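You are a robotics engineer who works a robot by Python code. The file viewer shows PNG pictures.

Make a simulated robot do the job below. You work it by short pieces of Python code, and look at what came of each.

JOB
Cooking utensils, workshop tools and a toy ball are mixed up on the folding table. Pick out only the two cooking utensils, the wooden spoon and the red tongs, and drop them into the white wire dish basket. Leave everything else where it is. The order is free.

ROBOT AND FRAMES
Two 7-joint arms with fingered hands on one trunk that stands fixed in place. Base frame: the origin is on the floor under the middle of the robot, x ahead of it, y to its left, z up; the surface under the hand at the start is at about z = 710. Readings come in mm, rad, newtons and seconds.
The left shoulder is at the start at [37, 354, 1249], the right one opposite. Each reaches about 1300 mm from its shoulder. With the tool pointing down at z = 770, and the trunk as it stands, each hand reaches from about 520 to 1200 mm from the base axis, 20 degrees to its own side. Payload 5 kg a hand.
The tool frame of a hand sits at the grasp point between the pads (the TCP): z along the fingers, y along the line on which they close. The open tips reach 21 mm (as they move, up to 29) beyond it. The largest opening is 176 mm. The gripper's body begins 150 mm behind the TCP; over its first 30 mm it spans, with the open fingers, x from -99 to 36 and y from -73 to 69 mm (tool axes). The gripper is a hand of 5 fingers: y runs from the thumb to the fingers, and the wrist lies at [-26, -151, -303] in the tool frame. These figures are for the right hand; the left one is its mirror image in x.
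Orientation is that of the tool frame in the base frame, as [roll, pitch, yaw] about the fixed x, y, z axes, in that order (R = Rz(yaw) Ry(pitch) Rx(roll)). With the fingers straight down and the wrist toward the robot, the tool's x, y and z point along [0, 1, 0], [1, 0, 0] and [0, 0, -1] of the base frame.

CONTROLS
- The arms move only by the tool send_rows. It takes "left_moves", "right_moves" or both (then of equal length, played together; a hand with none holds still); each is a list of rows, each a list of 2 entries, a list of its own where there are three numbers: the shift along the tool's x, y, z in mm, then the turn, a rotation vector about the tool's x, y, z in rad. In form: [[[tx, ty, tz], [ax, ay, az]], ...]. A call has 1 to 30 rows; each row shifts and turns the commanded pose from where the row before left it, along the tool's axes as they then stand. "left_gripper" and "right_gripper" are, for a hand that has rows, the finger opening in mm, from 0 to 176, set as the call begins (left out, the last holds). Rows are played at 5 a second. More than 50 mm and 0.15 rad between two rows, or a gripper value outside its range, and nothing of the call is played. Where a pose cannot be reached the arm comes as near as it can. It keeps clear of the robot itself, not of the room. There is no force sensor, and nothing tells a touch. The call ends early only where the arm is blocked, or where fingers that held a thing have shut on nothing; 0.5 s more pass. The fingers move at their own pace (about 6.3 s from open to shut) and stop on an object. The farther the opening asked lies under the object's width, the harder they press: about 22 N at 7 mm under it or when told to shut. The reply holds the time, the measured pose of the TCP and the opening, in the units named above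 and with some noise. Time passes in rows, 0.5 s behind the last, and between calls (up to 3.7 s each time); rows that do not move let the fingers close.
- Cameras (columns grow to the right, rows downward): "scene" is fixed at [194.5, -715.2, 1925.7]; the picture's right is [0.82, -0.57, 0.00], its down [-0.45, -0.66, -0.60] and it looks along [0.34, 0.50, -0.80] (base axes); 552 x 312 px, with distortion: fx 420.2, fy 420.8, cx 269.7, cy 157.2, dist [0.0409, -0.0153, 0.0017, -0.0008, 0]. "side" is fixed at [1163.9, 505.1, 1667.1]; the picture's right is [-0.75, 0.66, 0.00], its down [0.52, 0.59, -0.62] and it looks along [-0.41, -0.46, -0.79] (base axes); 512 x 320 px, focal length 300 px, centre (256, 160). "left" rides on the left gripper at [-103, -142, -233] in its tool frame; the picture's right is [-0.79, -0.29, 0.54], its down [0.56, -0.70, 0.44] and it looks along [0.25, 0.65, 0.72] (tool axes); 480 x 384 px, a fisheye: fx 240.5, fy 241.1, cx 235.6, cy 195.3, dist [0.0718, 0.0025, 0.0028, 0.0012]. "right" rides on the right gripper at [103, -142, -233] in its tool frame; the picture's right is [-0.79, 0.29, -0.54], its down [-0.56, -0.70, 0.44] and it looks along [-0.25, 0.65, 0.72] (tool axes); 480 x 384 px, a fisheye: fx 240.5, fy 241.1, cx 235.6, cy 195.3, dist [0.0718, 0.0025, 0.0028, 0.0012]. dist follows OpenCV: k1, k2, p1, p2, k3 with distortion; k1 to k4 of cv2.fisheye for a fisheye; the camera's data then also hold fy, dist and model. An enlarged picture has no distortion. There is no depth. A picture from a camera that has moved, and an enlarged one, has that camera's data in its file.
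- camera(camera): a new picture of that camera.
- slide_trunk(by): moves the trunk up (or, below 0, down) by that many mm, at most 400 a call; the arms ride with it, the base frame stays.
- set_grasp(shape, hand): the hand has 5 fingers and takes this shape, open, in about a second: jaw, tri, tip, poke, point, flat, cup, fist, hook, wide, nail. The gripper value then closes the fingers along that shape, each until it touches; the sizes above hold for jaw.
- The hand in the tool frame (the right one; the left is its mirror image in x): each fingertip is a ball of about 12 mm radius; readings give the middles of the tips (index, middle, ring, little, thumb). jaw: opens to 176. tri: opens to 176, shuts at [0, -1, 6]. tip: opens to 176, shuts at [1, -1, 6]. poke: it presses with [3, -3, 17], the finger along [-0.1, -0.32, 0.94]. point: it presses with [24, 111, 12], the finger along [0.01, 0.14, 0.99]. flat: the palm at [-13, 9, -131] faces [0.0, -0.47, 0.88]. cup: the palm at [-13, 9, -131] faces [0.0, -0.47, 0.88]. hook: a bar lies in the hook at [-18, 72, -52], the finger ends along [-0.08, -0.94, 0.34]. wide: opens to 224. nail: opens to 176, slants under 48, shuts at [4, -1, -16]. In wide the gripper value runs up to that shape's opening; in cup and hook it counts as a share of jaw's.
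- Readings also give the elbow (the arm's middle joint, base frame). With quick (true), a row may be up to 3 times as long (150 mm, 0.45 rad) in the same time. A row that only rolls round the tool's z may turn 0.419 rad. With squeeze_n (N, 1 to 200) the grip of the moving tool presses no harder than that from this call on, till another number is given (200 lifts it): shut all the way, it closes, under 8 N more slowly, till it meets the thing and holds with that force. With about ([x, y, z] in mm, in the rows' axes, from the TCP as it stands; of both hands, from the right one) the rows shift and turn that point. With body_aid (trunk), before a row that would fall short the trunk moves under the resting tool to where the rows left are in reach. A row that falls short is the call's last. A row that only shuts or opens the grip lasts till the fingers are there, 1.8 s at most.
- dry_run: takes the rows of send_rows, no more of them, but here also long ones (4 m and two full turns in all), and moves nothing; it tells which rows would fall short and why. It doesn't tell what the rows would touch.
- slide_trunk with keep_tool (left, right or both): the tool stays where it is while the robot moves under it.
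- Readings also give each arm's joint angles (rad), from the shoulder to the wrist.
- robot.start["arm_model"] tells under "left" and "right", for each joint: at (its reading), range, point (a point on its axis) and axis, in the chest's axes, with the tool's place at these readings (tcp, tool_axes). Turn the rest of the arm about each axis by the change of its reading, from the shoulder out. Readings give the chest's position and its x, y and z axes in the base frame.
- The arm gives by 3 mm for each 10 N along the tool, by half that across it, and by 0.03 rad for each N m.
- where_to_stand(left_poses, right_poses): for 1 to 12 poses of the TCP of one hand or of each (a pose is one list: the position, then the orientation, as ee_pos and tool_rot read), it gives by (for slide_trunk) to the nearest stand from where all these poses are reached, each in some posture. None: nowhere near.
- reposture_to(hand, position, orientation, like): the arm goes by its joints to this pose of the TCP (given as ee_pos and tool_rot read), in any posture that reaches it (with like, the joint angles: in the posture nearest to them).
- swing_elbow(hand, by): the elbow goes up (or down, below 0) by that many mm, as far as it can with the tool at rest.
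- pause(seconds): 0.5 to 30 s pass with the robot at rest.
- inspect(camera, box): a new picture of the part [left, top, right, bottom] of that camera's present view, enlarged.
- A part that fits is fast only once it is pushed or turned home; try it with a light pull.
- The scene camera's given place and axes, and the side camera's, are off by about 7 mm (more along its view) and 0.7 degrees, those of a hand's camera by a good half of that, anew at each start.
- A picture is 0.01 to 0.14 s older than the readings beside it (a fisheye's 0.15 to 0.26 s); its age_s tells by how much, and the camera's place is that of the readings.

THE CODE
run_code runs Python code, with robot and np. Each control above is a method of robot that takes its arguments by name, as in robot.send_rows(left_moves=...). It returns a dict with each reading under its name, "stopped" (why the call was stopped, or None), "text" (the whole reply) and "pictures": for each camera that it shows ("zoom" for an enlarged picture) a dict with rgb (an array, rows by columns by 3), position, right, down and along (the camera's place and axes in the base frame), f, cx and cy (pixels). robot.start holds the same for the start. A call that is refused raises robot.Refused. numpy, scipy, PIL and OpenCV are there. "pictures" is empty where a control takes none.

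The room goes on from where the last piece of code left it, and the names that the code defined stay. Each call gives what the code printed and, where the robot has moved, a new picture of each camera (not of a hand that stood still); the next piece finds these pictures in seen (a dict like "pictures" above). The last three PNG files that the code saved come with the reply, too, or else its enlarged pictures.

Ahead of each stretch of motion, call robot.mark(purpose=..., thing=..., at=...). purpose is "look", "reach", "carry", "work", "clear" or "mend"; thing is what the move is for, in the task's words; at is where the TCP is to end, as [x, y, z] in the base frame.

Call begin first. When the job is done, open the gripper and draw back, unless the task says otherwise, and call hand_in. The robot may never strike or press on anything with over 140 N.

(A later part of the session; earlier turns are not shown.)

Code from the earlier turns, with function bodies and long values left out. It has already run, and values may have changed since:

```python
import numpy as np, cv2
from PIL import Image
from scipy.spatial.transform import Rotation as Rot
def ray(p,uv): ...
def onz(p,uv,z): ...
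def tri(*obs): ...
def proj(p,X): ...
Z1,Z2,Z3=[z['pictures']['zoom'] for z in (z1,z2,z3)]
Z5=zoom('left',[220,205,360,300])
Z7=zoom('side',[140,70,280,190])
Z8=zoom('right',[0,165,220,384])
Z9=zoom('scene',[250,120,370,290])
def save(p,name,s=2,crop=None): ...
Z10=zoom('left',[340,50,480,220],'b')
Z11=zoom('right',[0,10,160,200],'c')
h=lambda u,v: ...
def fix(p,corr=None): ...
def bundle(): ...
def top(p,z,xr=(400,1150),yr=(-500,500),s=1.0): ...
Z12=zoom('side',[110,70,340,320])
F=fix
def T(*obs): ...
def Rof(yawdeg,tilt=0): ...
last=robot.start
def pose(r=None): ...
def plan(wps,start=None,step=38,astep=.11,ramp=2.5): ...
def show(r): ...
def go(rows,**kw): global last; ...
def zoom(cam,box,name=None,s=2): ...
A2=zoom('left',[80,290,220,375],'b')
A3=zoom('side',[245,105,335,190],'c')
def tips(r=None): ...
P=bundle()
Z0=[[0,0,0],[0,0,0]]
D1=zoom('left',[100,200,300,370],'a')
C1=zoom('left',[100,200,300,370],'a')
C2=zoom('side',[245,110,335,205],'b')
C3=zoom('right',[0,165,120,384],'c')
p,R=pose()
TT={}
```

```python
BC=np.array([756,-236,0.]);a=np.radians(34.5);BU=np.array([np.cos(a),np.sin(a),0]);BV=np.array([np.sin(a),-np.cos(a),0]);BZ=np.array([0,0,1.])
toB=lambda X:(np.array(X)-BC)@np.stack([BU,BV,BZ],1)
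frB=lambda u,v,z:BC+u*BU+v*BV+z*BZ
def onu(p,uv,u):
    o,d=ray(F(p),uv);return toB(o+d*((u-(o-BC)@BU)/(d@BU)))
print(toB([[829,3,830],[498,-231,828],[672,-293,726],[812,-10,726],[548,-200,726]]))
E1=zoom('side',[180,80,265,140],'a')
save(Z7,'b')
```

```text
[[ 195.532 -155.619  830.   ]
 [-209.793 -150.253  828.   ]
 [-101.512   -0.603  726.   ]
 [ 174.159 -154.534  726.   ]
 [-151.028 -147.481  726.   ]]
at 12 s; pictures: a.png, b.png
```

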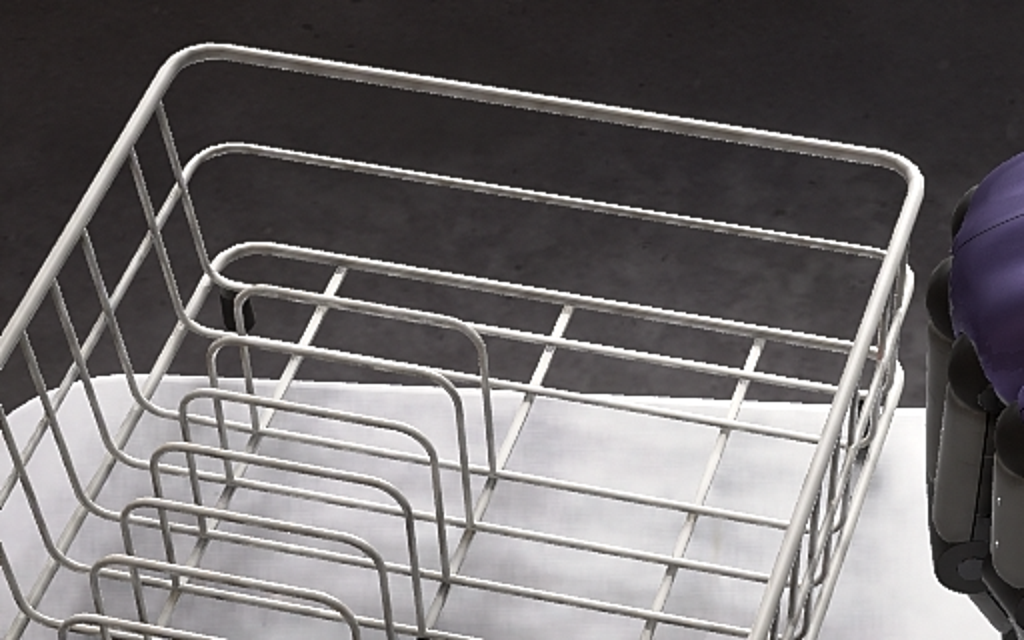

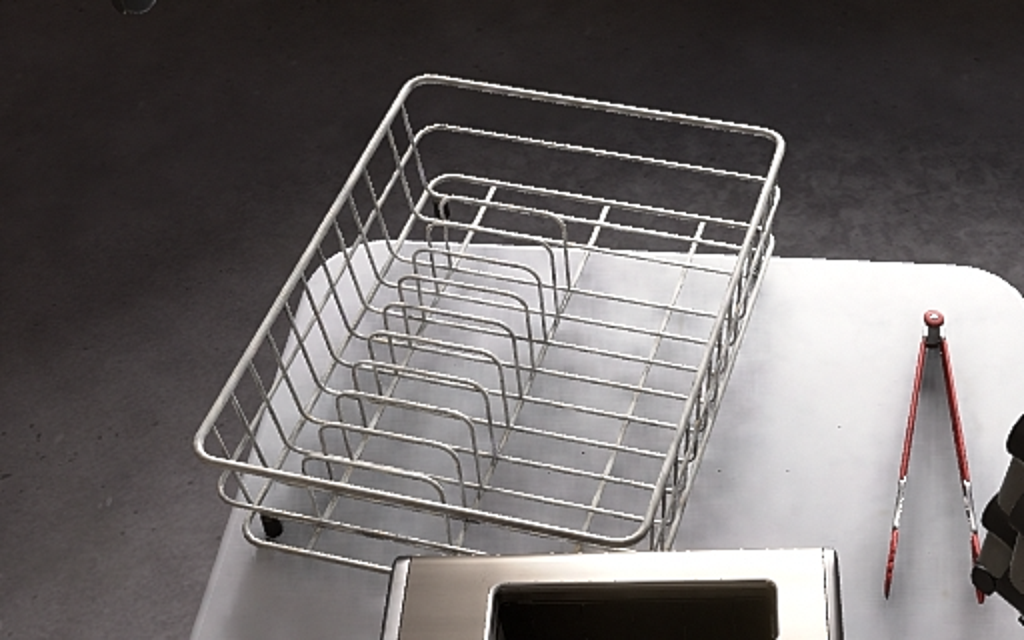

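```python
for uv in ((492,472),(484,355),(455,322),(260,290)): print(onu(E1,h(*uv),-101.5))
print('rim mid',[toB(onz(F(Z7),h(*uv),829)) for uv in ((760,220),(720,335),(680,445))])
def Ry(d): return Rot.from_rotvec([0,np.radians(d),0]).as_matrix()
Rd=Rof(-55.5+5)@Ry(11)
pd=frB(-85,-58,753)
for n in TT: print(n,toB(pd+Rd@TT[n]))
print(toB(pd+np.array(last['left_fingertips'])@Rd.T))
print('thumb base',toB(pd+Rd@[0,-91,-95]),'DIP',toB(pd+Rd@[19,55,-22]),'PIP',toB(pd+Rd@[19,80,-60]))
p,R=pose()
wps=[([570,-70,872],Rof(-47)@Ry(8)),([600,-135,892],Rd),(frB(-85,-58,860),Rd),(frB(-85,-58,800),Rd)]
rows=plan(wps,step=24,astep=.06)
def trace(rows,pts):
    p,R=pose()
    for t,w in rows:
        p=p+R@t;R=R@Rot.from_rotvec(w).as_matrix();print(np.round(p),*[np.round(toB(p+R@np.array(q))) for q in pts])
trace(rows,[TT['tip'],[19,15,20],[19,72,-60],[0,-45,17]])
print(robot.dry_run(left_moves=rows)['text'])
```

```text
[-101.5     -0.594  726.845]
[-101.5     -3.82   792.949]
[-101.5      6.587  808.068]
[-101.5     88.019  806.46 ]
rim mid [array([-114.246, -159.354,  829.   ]), array([   8.216, -161.038,  829.   ]), array([ 112.668, -161.33 ,  829.   ])]
hinge [-119.841  -64.399  760.562]
ring [-134.779  -65.616  746.488]
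tip [141.218 -96.14  741.961]
[[-93.771 -53.719 743.792]
 [-64.079 -57.02  750.515]
 [-38.234 -54.663 762.712]
 [-14.804 -55.308 788.042]
 [-86.742 -89.769 748.209]]
thumb base [-110.989 -147.074  846.255] DIP [-65.808  -4.469 778.221] PIP [-70.853  21.068 815.523]
[562. -40. 817.] [ 167. -329.  765.] [ -27. -260.  797.] [ -18. -203.  877.] [ -57. -315.  800.]
[563. -45. 833.] [ 167. -324.  789.] [ -29. -255.  814.] [ -23. -198.  893.] [ -58. -311.  816.]
[566. -55. 854.] [ 166. -312.  821.] [ -31. -246.  836.] [ -30. -188.  915.] [ -60. -302.  837.]
[570. -69. 872.] [ 163. -295.  848.] [ -35. -231.  854.] [ -38. -173.  934.] [ -63. -288.  855.]
[577. -89. 882.] [ 160. -269.  865.] [ -40. -210.  865.] [ -46. -152.  944.] [ -67. -267.  865.]
[ 587. -109.  888.] [ 158. -242.  875.] [ -44. -188.  872.] [ -52. -129.  951.] [ -69. -245.  872.]
[ 597. -130.  892.] [ 156. -216.  881.] [ -47. -164.  876.] [ -57. -106.  954.] [ -71. -222.  875.]
[ 608. -151.  891.] [ 152. -192.  880.] [ -50. -141.  875.] [-60. -83. 954.] [ -74. -199.  875.]
[ 619. -172.  889.] [ 149. -169.  878.] [ -53. -118.  873.] [-63. -60. 951.] [ -77. -176.  872.]
[ 629. -192.  884.] [ 147. -146.  873.] [-56. -95. 868.] [-66. -37. 947.] [ -80. -153.  868.]
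[ 640. -212.  878.] [ 144. -124.  867.] [-58. -72. 862.] [-69. -14. 941.] [ -83. -131.  862.]
[ 650. -231.  869.] [ 142. -102.  858.] [-61. -51. 853.] [-71.   7. 931.] [ -85. -109.  852.]
[ 653. -236.  848.] [141. -96. 837.] [-61. -45. 832.] [-72.  13. 910.] [ -86. -103.  831.]
[ 653. -236.  824.] [141. -96. 813.] [-61. -45. 808.] [-72.  13. 887.] [ -86. -103.  808.]
[ 653. -236.  808.] [141. -96. 796.] [-61. -45. 791.] [-72.  13. 870.] [ -86. -103.  791.]
[ 653. -236.  800.] [141. -96. 789.] [-61. -45. 784.] [-72.  13. 863.] [ -86. -103.  783.]
every row is in reach
left fingertips at the last pose, as now bent (base frame): [[649.0, -245.0, 793.0], [672.0, -225.0, 800.0], [694.0, -212.0, 812.0], [713.0, -199.0, 837.0], [634.0, -211.0, 797.0]]
at 12 s; pictures: scene, side
```

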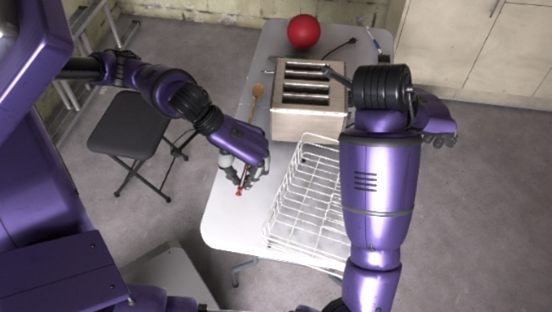

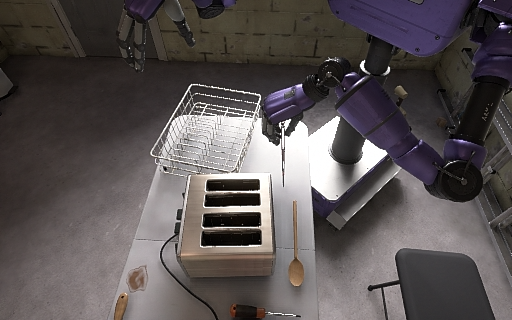

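```python
def ontx(pic,uv,x,r=None):
    p,R=pose(r);o,d=ray(F(pic),uv);o=R.T@(o-p);d=R.T@d;return o+d*(x-o[0])/d[0]
G1=zoom('side',[255,100,310,150],'a')
print(proj(F(G1),tips())*2)
for uv,x in (((322,150),19),((335,172),19),((367,207),19),((380,218),19),((319,40),19),((513,178),0),((547,135),0),((558,100),0),((598,57),0),((604,30),0)): print(uv,ontx(C2,h(*uv),x))
for uv,x in (((305,275),19),((297,230),48),((226,360),-10),((240,190),75)): 
    p,R=pose();print(uv,R.T@(onz(F(C3),h(*uv),p[2]+50)-p))
```

```text
[[469.758 388.694]
 [470.178 460.15 ]
 [454.274 511.423]
 [451.083 536.414]
 [584.592 414.404]]
(322, 150) [19.    71.414 -9.342]
(335, 172) [19.    63.635  8.83 ]
(367, 207) [19.    44.167 38.174]
(380, 218) [19.    36.144 47.499]
(319, 40) [ 19.     74.038 -96.123]
(513, 178) [  0.    -41.213  27.542]
(547, 135) [  0.    -57.497 -10.493]
(558, 100) [  0.    -60.821 -39.422]
(598, 57) [  0.    -79.176 -74.341]
(604, 30) [  0.    -79.988 -94.765]
(305, 275) [ 24.464  72.326 -50.261]
(297, 230) [ 57.075  67.939 -50.348]
(226, 360) [-15.407  43.902 -50.068]
(240, 190) [ 93.342  43.05  -50.392]
at 12 s; pictures: a.png
```

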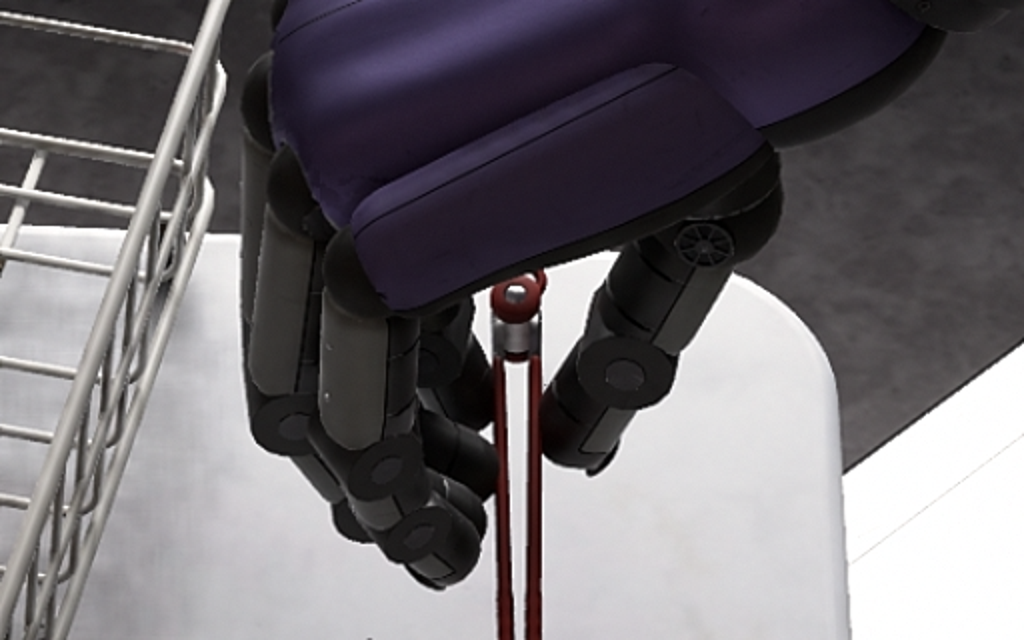

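```python
rA=dict(left_ee_pos=[554.7,15,797.1],left_tool_rot=[3.14,-.004,.789])
for uv,x in (((306,190),19),((308,225),19),((322,245),19),((325,265),48),((348,268),48),((345,325),48),((360,338),48),((685,255),0),((655,255),12),((705,190),0),((727,150),0)): print(uv,ontx(A3,h(*uv),x,rA))
print('now')
for uv,x in (((292,427),60),((252,420),48),((262,448),60),((333,520),60),((350,538),60),((240,250),19),((245,370),30),((622,372),12),((672,370),12),((706,243),15),((735,265),10),((783,190),0)): print(uv,ontx(G1,h(*uv),x))
p,R=pose()
print('thumb wheel',R.T@(T((G1,h(706,243)),(F and C1,h(625,333)))[0]-p))
```

```text
(306, 190) [ 19.    110.569 -67.229]
(308, 225) [ 19.    109.114 -42.235]
(322, 245) [ 19.    101.802 -28.006]
(325, 265) [ 48.     99.429 -45.523]
(348, 268) [ 48.     88.147 -44.141]
(345, 325) [48.    88.238 -1.078]
(360, 338) [48.    80.325  8.507]
(685, 255) [  0.    -82.895 -12.688]
(655, 255) [ 12.    -65.461 -24.727]
(705, 190) [  0.    -85.525 -60.612]
(727, 150) [ -0.    -91.665 -88.868]
now
(292, 427) [ 60.     56.451 -48.361]
(252, 420) [ 48.     68.494 -37.54 ]
(262, 448) [ 60.     64.949 -38.833]
(333, 520) [60.    43.493 -8.875]
(350, 538) [60.    38.214 -1.176]
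(240, 250) [ 19.     74.065 -77.724]
(245, 370) [ 30.     71.574 -39.496]
(622, 372) [ 12.    -40.233 -27.264]
(672, 370) [ 12.    -54.921 -29.117]
(706, 243) [ 15.    -59.044 -84.976]
(735, 265) [ 10.    -68.878 -71.819]
(783, 190) [  0.    -80.449 -92.681]
thumb wheel [ -8.541 -58.202 -64.47 ]
at 12 s; pictures: none, as the robot has not moved
```

```python
Rd=Rof(-55.5)@Ry(3)
pd=frB(-85,-86,790);print(pd)
robot.mark(purpose='carry',thing='red tongs',at=pd.round().tolist())
wps=[([570,-68,884],Rof(-48)@Ry(3)),([598,-128,910],Rd),(frB(-85,-100,902),Rd),(frB(-85,-86,865),Rd),(frB(-85,-86,840),Rd)]
rows=plan(wps,step=22,astep=.06)
trace(rows,[TT['tip'],[19,72,-38]])
r=go(rows)
C1=zoom('left',[100,150,340,370],'a')
C2=zoom('side',[185,80,300,185],'b')
C3=zoom('scene',[235,140,345,270],'c')
```

```text
[ 637.238 -213.27   790.   ]
[562. -39. 816.] [ 167. -330.  762.] [ -17. -204.  854.]
[563. -42. 831.] [ 167. -327.  780.] [ -19. -202.  869.]
[564. -48. 852.] [ 166. -319.  805.] [ -22. -195.  890.]
[567. -58. 871.] [ 165. -306.  827.] [ -27. -185.  909.]
[571. -71. 887.] [ 162. -287.  844.] [ -33. -171.  926.]
[578. -88. 898.] [ 161. -259.  855.] [ -40. -153.  937.]
[ 587. -105.  906.] [ 159. -228.  863.] [ -46. -132.  945.]
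[ 596. -124.  910.] [ 157. -201.  867.] [ -51. -111.  949.]
[ 605. -144.  910.] [ 152. -180.  867.] [-56. -90. 949.]
[ 613. -164.  908.] [ 148. -159.  866.] [-60. -69. 947.]
[ 621. -183.  906.] [ 143. -138.  864.] [-65. -48. 945.]
[ 630. -202.  902.] [ 140. -118.  859.] [-68. -27. 941.]
[ 635. -211.  883.] [ 140. -108.  841.] [-68. -17. 922.]
[ 637. -213.  862.] [ 140. -104.  819.] [-68. -14. 901.]
[ 637. -213.  847.] [ 140. -104.  804.] [-68. -14. 886.]
[ 637. -213.  840.] [ 140. -104.  797.] [-68. -14. 879.]
stopped None
time_s 16.0
left_ee_pos [639.0, -212.4, 841.0]
left_tool_rot [3.134, -0.054, 0.605]
left_grip_width 3.6
left_fingertips [[-11.1, 2.9, 5.5], [19.4, 3.0, 5.2], [46.9, 8.3, -1.5], [75.1, 8.8, -21.1], [0.1, -31.8, 4.9]]
left_joint angles [1.105, 0.061, -1.211, 1.74, 0.7, -1.379, 0.464]
left_elbow [470.0, 347.7, 1008.9]
chest position [34.6, -1.1, 1249.2]
at 16 s; pictures: scene, left, side, a.png, b.png, c.png
```

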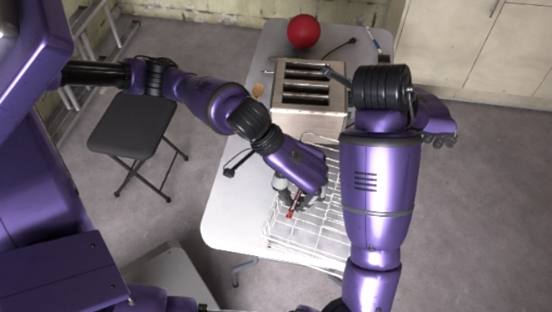

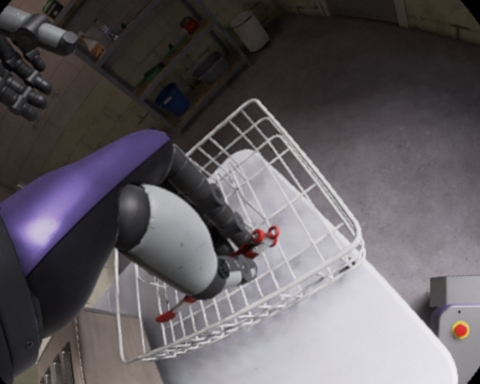

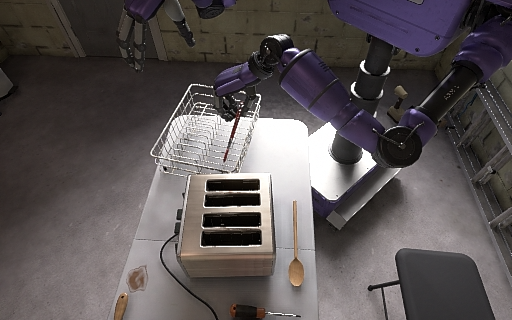

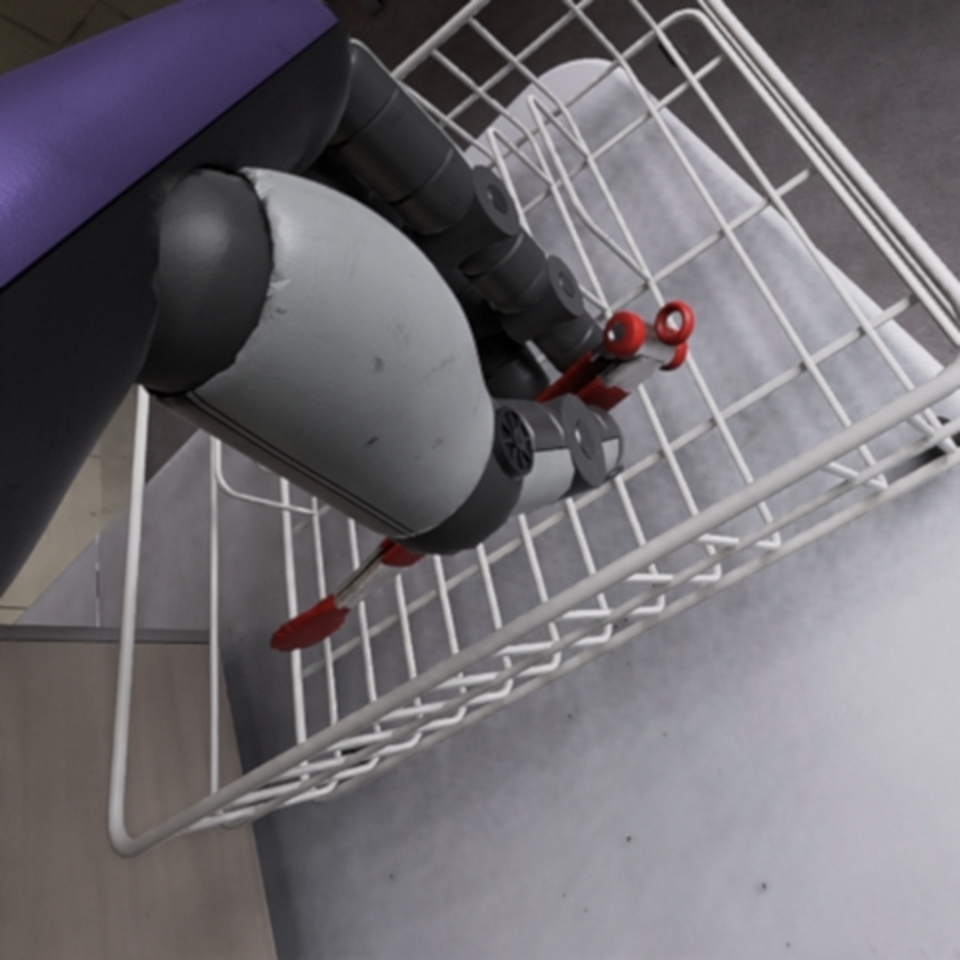

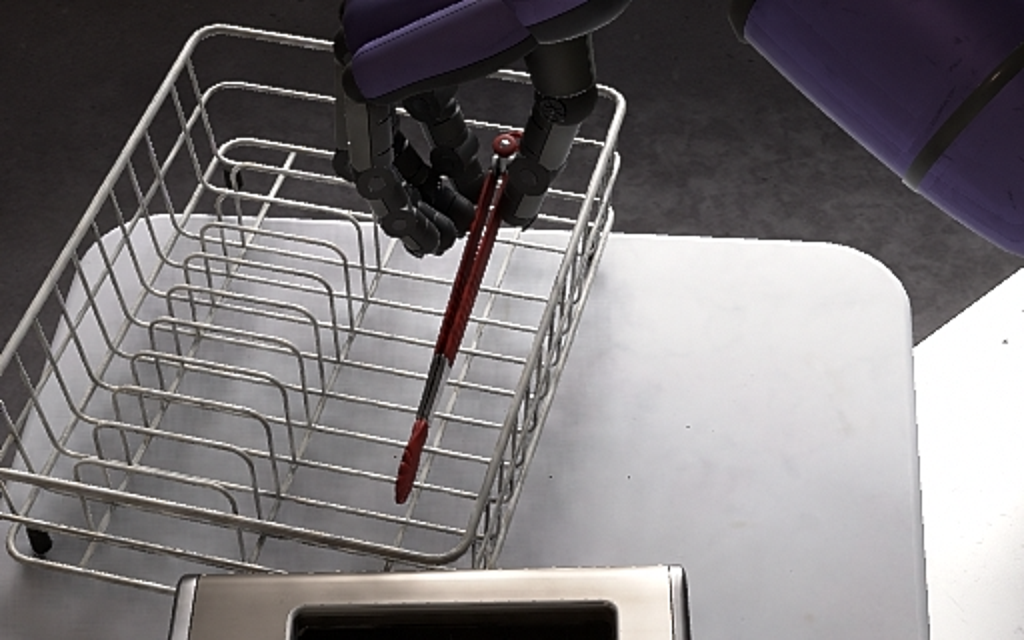

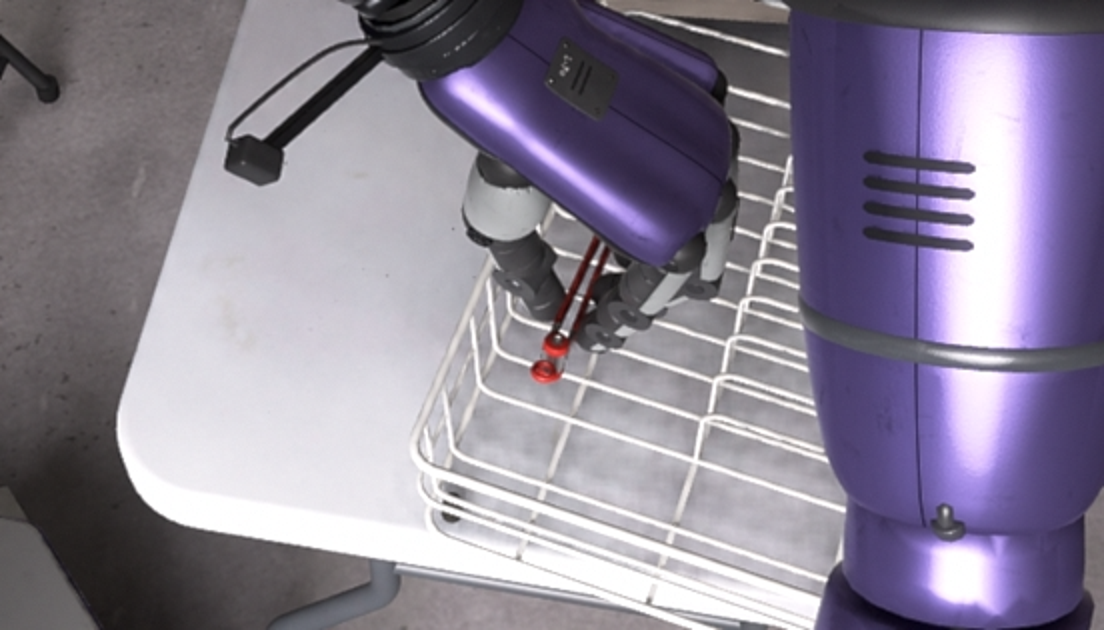

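```python
p,R=pose()
x,e=T((C1,h(271,643)),(C2,h(400,504)));TT['tip']=R.T@(x-p);print(toB(x),e,TT['tip'])
print('tcp',toB(p))
print('rim',[toB(onz(F(C1),h(*uv),829)) for uv in ((850,440),(650,553),(450,667))])
x,e=T((C1,h(650,280)),(C2,h(378,269)),(C3,h(700,421)));print('loop foot',toB(x),e)
x,e=T((C1,h(650,280)),(C2,h(378,269)));print('loop foot',toB(x),e)
```

```text
[140.47  -98.66  791.007] [2.9, 2.9] [220.537 -12.772  61.891]
tcp [-83.056 -85.719 841.   ]
rim [array([-164.792, -157.119,  829.   ]), array([ -89.993, -157.55 ,  829.   ]), array([   0.019, -158.366,  829.   ])]
loop foot [-91.355  -6.476 741.525] [12.3, 2.3, 11.2]
loop foot [-100.217   -1.185  728.52 ] [0.7, 0.7]
at 16 s; pictures: none, as the robot has not moved
```

```python
p,R=pose()
r=go(plan([(frB(-84,-84,792),R)],step=16,ramp=2))
robot.mark(purpose='clear',thing='red tongs',at=frB(-84,-84,885).round().tolist())
r=go([Z0],left_gripper=36)
C1=zoom('left',[100,150,340,370],'a')
C2=zoom('side',[185,80,300,185],'b')
C3=zoom('scene',[235,140,345,270],'c')
```

```text
stopped None
time_s 17.5
left_ee_pos [636.5, -216.1, 794.1]
left_tool_rot [3.139, -0.058, 0.602]
left_grip_width 4.1
left_fingertips [[-9.9, 3.3, 5.8], [19.4, 3.0, 5.2], [46.9, 8.3, -1.5], [75.1, 8.8, -21.1], [-1.3, -32.2, 5.2]]
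left_joint angles [1.052, 0.066, -1.246, 1.712, 0.648, -1.321, 0.454]
left_elbow [461.4, 350.3, 982.0]
chest position [34.5, -1.1, 1249.2]
stopped None
time_s 18.8
left_ee_pos [636.9, -216.0, 794.1]
left_tool_rot [3.139, -0.058, 0.603]
left_grip_width 44.2
left_fingertips [[-9.2, 29.6, 7.1], [18.9, 30.7, 6.2], [47.8, 30.6, -0.7], [74.1, 34.5, -21.3], [0.4, -39.4, 4.9]]
left_joint angles [1.052, 0.065, -1.246, 1.71, 0.648, -1.323, 0.454]
left_elbow [459.5, 351.3, 980.3]
chest position [34.5, -1.1, 1249.2]
at 19 s; pictures: scene, left, side, a.png, b.png, c.png
```

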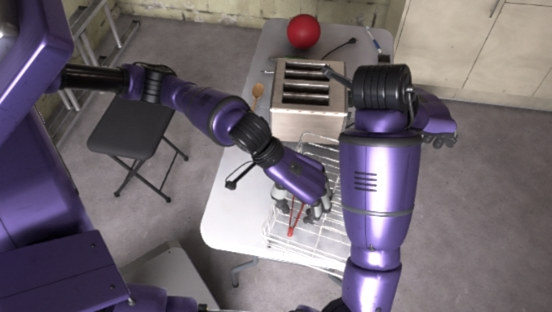

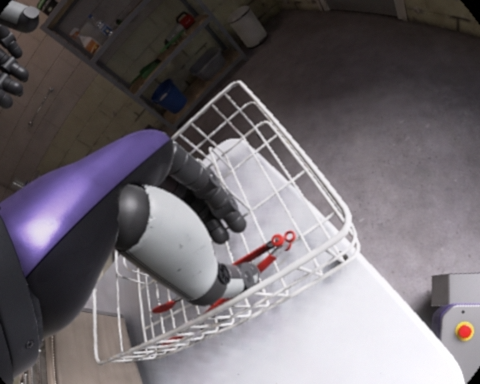

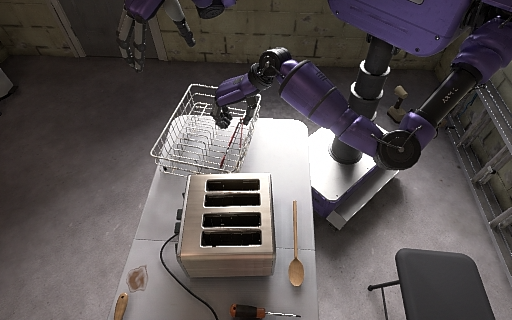

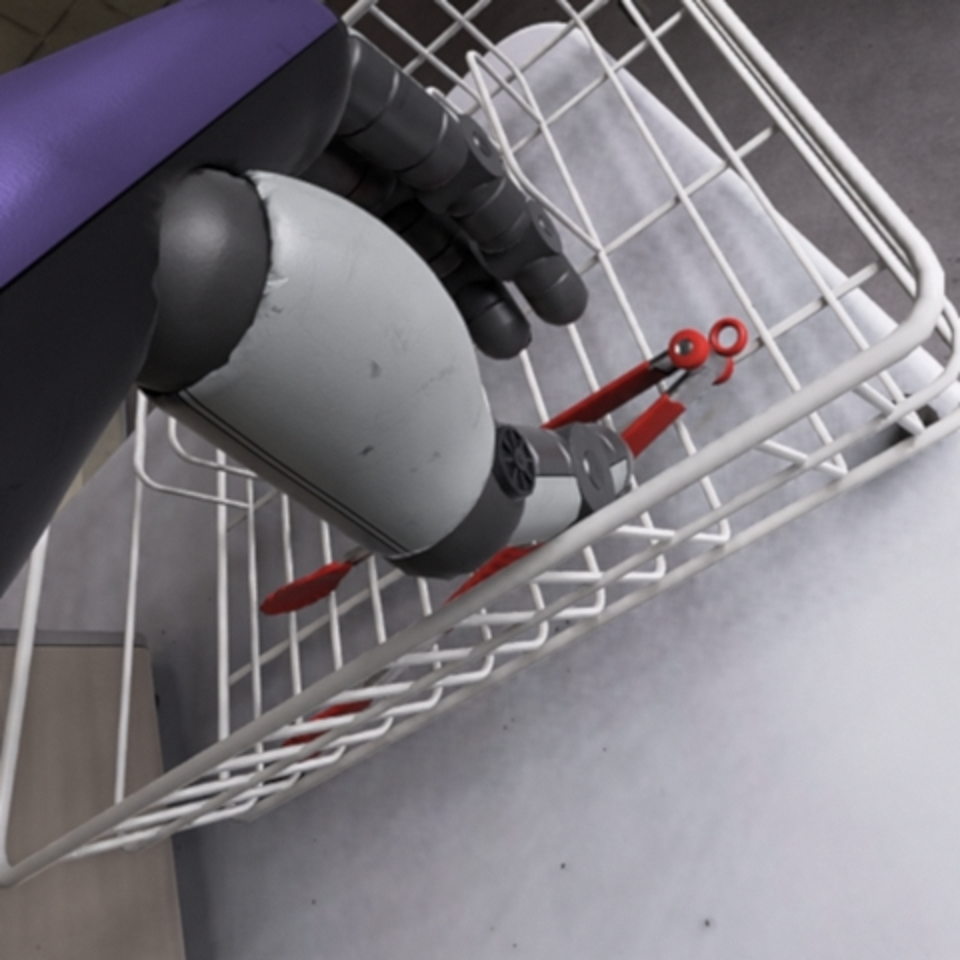

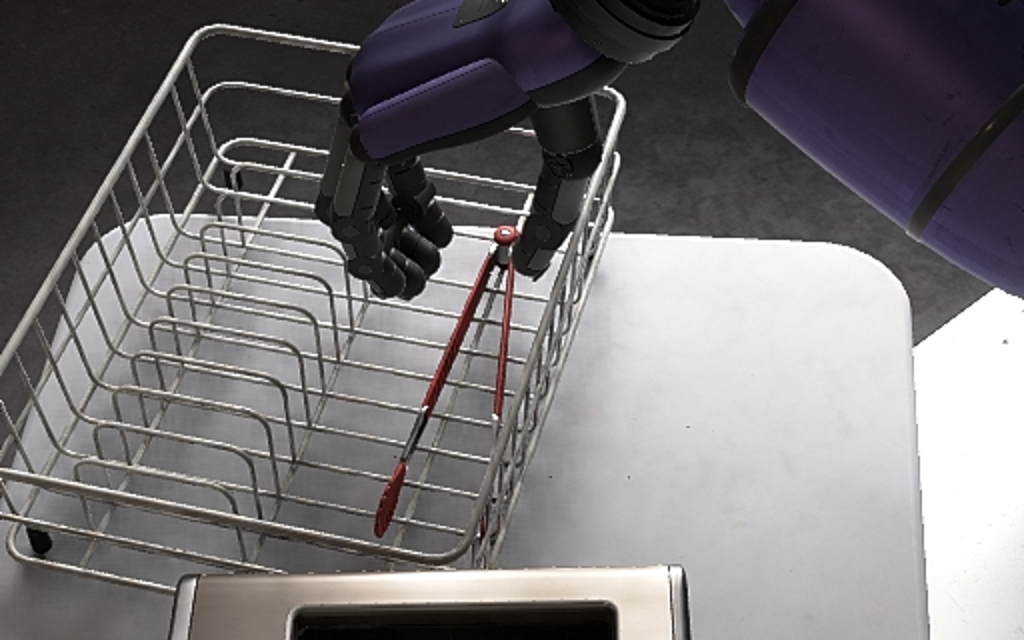

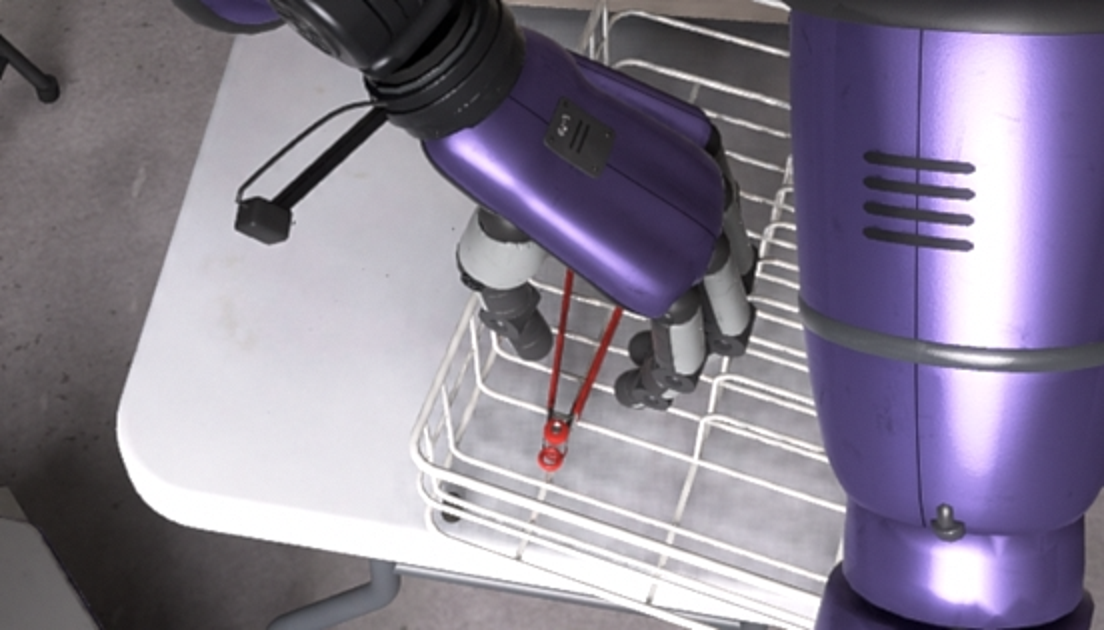

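```python
p,R=pose()
robot.mark(purpose='clear',thing='red tongs',at=frB(-80,-95,900).round().tolist())
r=go(plan([(frB(-84,-84,850),R),(frB(-80,-95,900),Rof(-54))],step=32,ramp=2))
robot.mark(purpose='reach',thing='wooden spoon',at=[824,314,715])
last=robot.set_grasp(shape='nail',hand='left');print(last['text'])
C2=zoom('side',[180,40,300,150],'a')
C3=zoom('scene',[235,110,345,240],'b')
```

```text
stopped None
time_s 20.6
left_ee_pos [637.1, -201.1, 897.8]
left_tool_rot [-3.142, 0.005, 0.625]
left_grip_width 35.1
left_fingertips [[-9.2, 29.6, 7.1], [18.8, 30.6, 6.8], [47.8, 30.6, -0.7], [73.5, 34.1, -20.4], [-0.5, -32.2, 5.4]]
left_joint angles [1.143, 0.07, -1.134, 1.772, 0.792, -1.442, 0.485]
left_elbow [484.8, 354.2, 1024.1]
chest position [34.5, -1.1, 1248.8]
time_s: 21.5
left_ee_pos: [637.1, -201.1, 898.1]
left_tool_rot: [-3.141, 0.0, 0.626]
left_grip_width: 162.8
left_shape: nail
left_fingertips: [[0.7, 98.8, 4.5], [15.9, -5.6, -80.0], [44.3, -12.3, -92.4], [63.6, -14.4, -102.7], [0.5, -101.1, 4.1]]
left_joint angles: [1.145, 0.068, -1.136, 1.772, 0.791, -1.445, 0.485]
left_elbow: [488.4, 357.0, 1028.1]
right_ee_pos: [810.4, -344.7, 1111.4]
right_tool_rot: [-3.14, 0.003, 1.569]
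right_grip_width: 176.0
right_shape: jaw
right_fingertips: [[10.8, 100.9, 6.4], [-19.1, 100.6, 6.8], [-48.2, 101.2, -0.3], [-74.6, 99.0, -31.3], [-0.1, -101.0, 3.2]]
right_joint angles: [1.178, 0.578, -0.513, 1.874, 0.757, -1.939, 0.637]
right_elbow: [435.8, -609.0, 1084.0]
trunk travel left (down, up): [-408.0, 393.0]
chest position: [34.5, -1.0, 1248.8]
chest axes: [[0.9967, 0.0, -0.0807], [0.0, 1.0, 0.0001], [0.0807, -0.0001, 0.9967]]
at 22 s; pictures: scene, left, side, a.png, b.png
```

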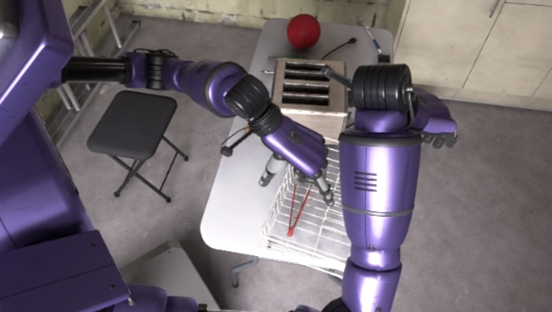

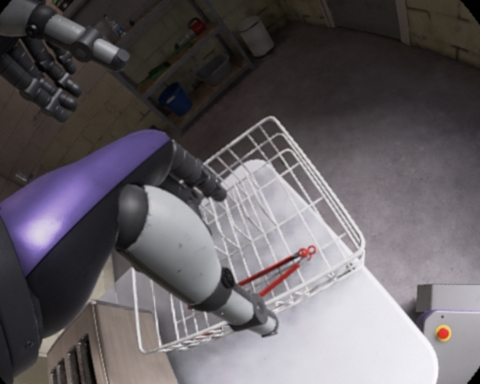

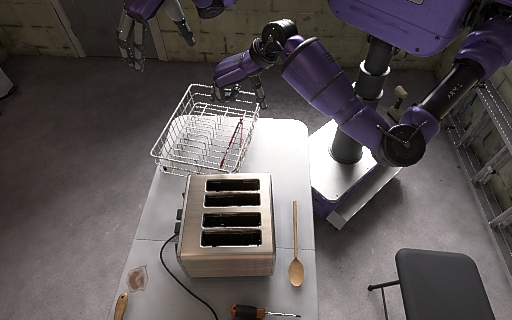

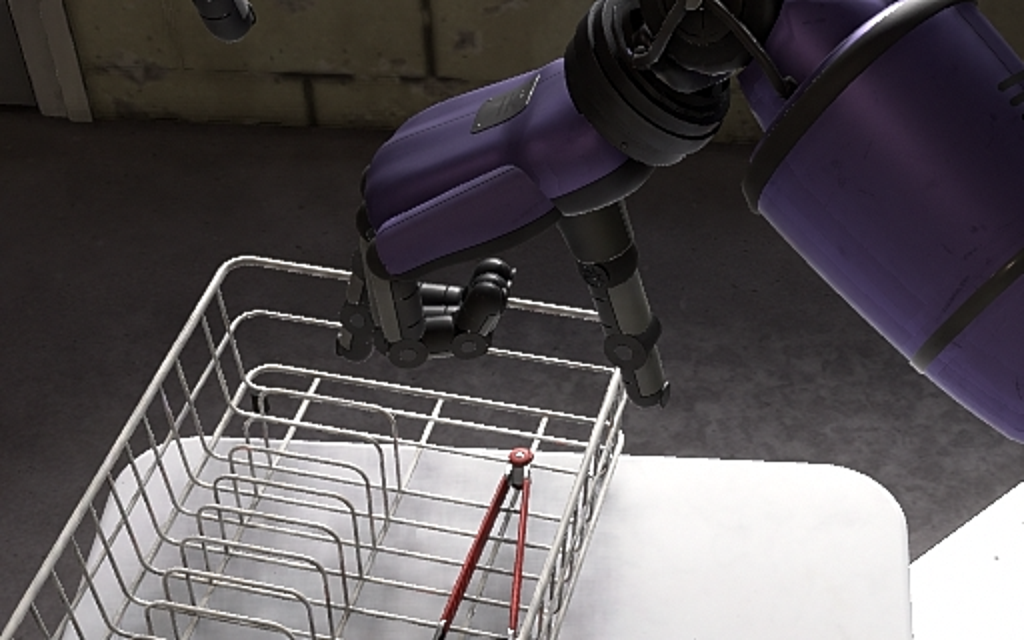

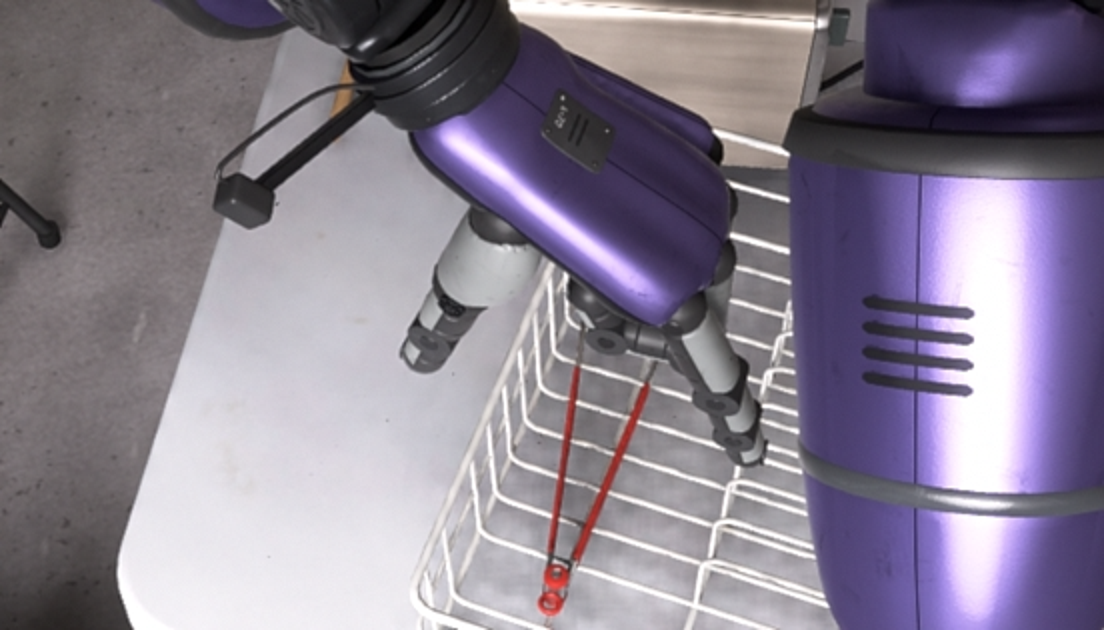

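```python
for a_,b_ in (((600,367),(612,408)),((450,452),(463,493)),((330,524),(340,559)),((262,565),(272,596))):
    o,d1=ray(F(A2),h(*a_));o,d2=ray(F(A2),h(*b_))
    e=P['spoon_neck']-P['spoon_end'];e/=np.linalg.norm(e)
    n1=np.cross(d1,e);n1/=np.linalg.norm(n1);n2=np.cross(d2,e);n2/=np.linalg.norm(n2)
    print('s',(onz(F(A2),h(*a_),716)-P['spoon_end'])@e,'edges',(P['spoon_end']-o)@n1,(P['spoon_end']-o)@n2)
t1=T((Z11,h(238,850)),(Z5,(370,36)),(Z2,(311,164)),(Z3,(214,108)))[0];t2=T((Z11,h(213,583)),(Z3,(222,241)))[0]
td=(t2-t1)*[1,1,0];td/=np.linalg.norm(td);tn=np.array([td[1],-td[0],0]);print(t1,t2,np.degrees(np.arctan2(td[1],td[0])))
G=P['spoon_end']+e*168;print('grasp',G,'gap',(t1-G)@tn)
for o in (((A2,h(505,133)),(Z5,(355,134))),((A2,h(365,243)),(Z5,(253,124))),((A2,h(301,296)),(Z5,(212,121))),((A2,h(172,396)),(Z5,(129,113)))):
    x,er=T(*o);print('tray',x,er,(x-G)@tn,(x-G)@td)
print('silhouette',[(onz(F(Z12),h(*uv),z)-G)@tn for uv,z in (((631,268),878),((643,470),878),((636,525),718))])
Rs=Rof(-43,-4)
hov=np.array([G[0],G[1],800])-tn*14
wps=[([655,20,918],Rof(-50,-1)),([738,250,915],Rof(-45,-3)),(hov,Rs)]
rows=plan(wps,step=27);print(len(rows))
p,R=pose()
for t,w in rows:
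    p=p+R@t;R=R@Rot.from_rotvec(w).as_matrix();print(p.round(),round((t1-p)@tn),round((p-t1)@td))
print(robot.dry_run(left_moves=rows)['text'])
```

```text
s 23.535367234858427 edges -5.962150681104181 7.006055622617301
s 97.78031143803935 edges -6.064889608044119 7.614478300104793
s 162.15411464189157 edges -4.969658646212336 6.946269404090905
s 200.75581439490352 edges -4.253765041029808 6.707198995330364
[768.678 118.059 881.944] [935.406 321.287 886.28 ] 50.63476008850947
grasp [814.785 304.505 714.427] gap 82.60989201516422
tray [787.674 150.675 740.631] [0.2, 0.2] 76.60833989115199 -136.1247139868127
tray [838.641 210.882 740.   ] [0.2, 0.2] 77.82484501221833 -57.251071008149026
tray [859.679 238.853 741.455] [0.7, 0.7] 76.34906737958951 -22.28195571685384
tray [912.479 300.483 740.244] [0.2, 0.2] 78.08013771265968 58.85385083482335
silhouette [np.float64(75.80337457087765), np.float64(79.34333513932157), np.float64(80.1003332556403)]
25
[ 637. -193.  899.] -95 -324
[ 637. -173.  902.] -83 -309
[ 638. -147.  905.] -67 -287
[ 640. -120.  909.] -51 -266
[642. -93. 911.] -36 -244
[645. -67. 914.] -21 -221
[648. -40. 916.] -6 -199
[651. -13. 917.] 8 -176
[654.  14. 918.] 22 -153
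[658.  40. 918.] 36 -130
[664.  67. 918.] 48 -106
[671.  93. 918.] 60 -82
[679. 118. 918.] 70 -57
[687. 144. 917.] 79 -32
[697. 169. 917.] 88 -6
[708. 194. 917.] 95 20
[719. 218. 916.] 102 46
[732. 241. 915.] 106 72
[747. 263. 910.] 108 98
[760. 279. 893.] 108 119
[772. 290. 872.] 107 135
[782. 300. 849.] 105 149
[793. 307. 825.] 101 161
[800. 312. 808.] 98 170
[804. 313. 800.] 97 173
every row is in reach
left fingertips at the last pose, as now bent (base frame): [[877.0, 244.0, 801.0], [806.0, 332.0, 879.0], [820.0, 358.0, 889.0], [831.0, 375.0, 903.0], [730.0, 381.0, 788.0]]
at 22 s; pictures: scene, side
```

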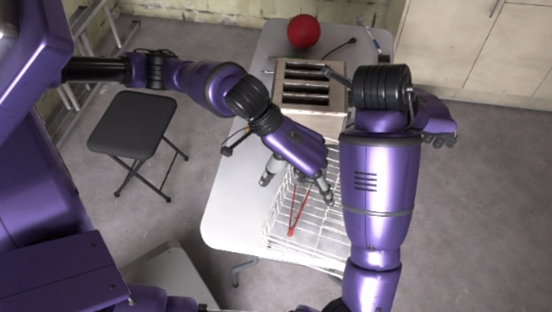

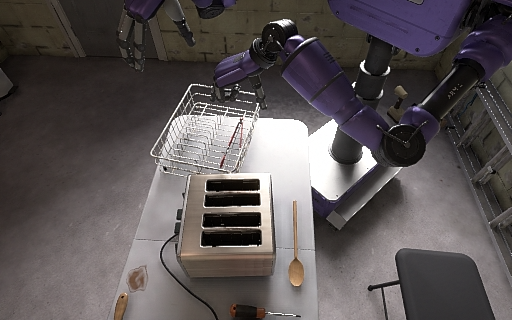

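```python
robot.mark(purpose='reach',thing='wooden spoon',at=[815,305,712])
Rs=Rof(-43.5,-5)
wps[-1]=(hov,Rs)
r=go(plan(wps,step=27),left_gripper=24)
H1=zoom('left',[120,170,330,370],'a')
H2=zoom('side',[255,170,365,295],'b')
H3=zoom('scene',[205,45,300,150],'c')
```

```text
stopped None
time_s 27.1
left_ee_pos [803.8, 313.0, 799.1]
left_tool_rot [3.055, 0.002, 0.812]
left_grip_width 24.3
left_fingertips [[-5.8, 25.0, -14.7], [16.2, -6.0, -83.6], [43.7, -13.0, -96.9], [63.9, -14.9, -108.4], [-3.2, -26.3, -15.5]]
left_joint angles [0.852, 0.85, -0.796, 1.766, 1.173, -1.033, -0.103]
left_elbow [301.0, 713.1, 1017.9]
chest position [34.5, 0.1, 1248.5]
at 27 s; pictures: scene, left, side, a.png, b.png, c.png
```

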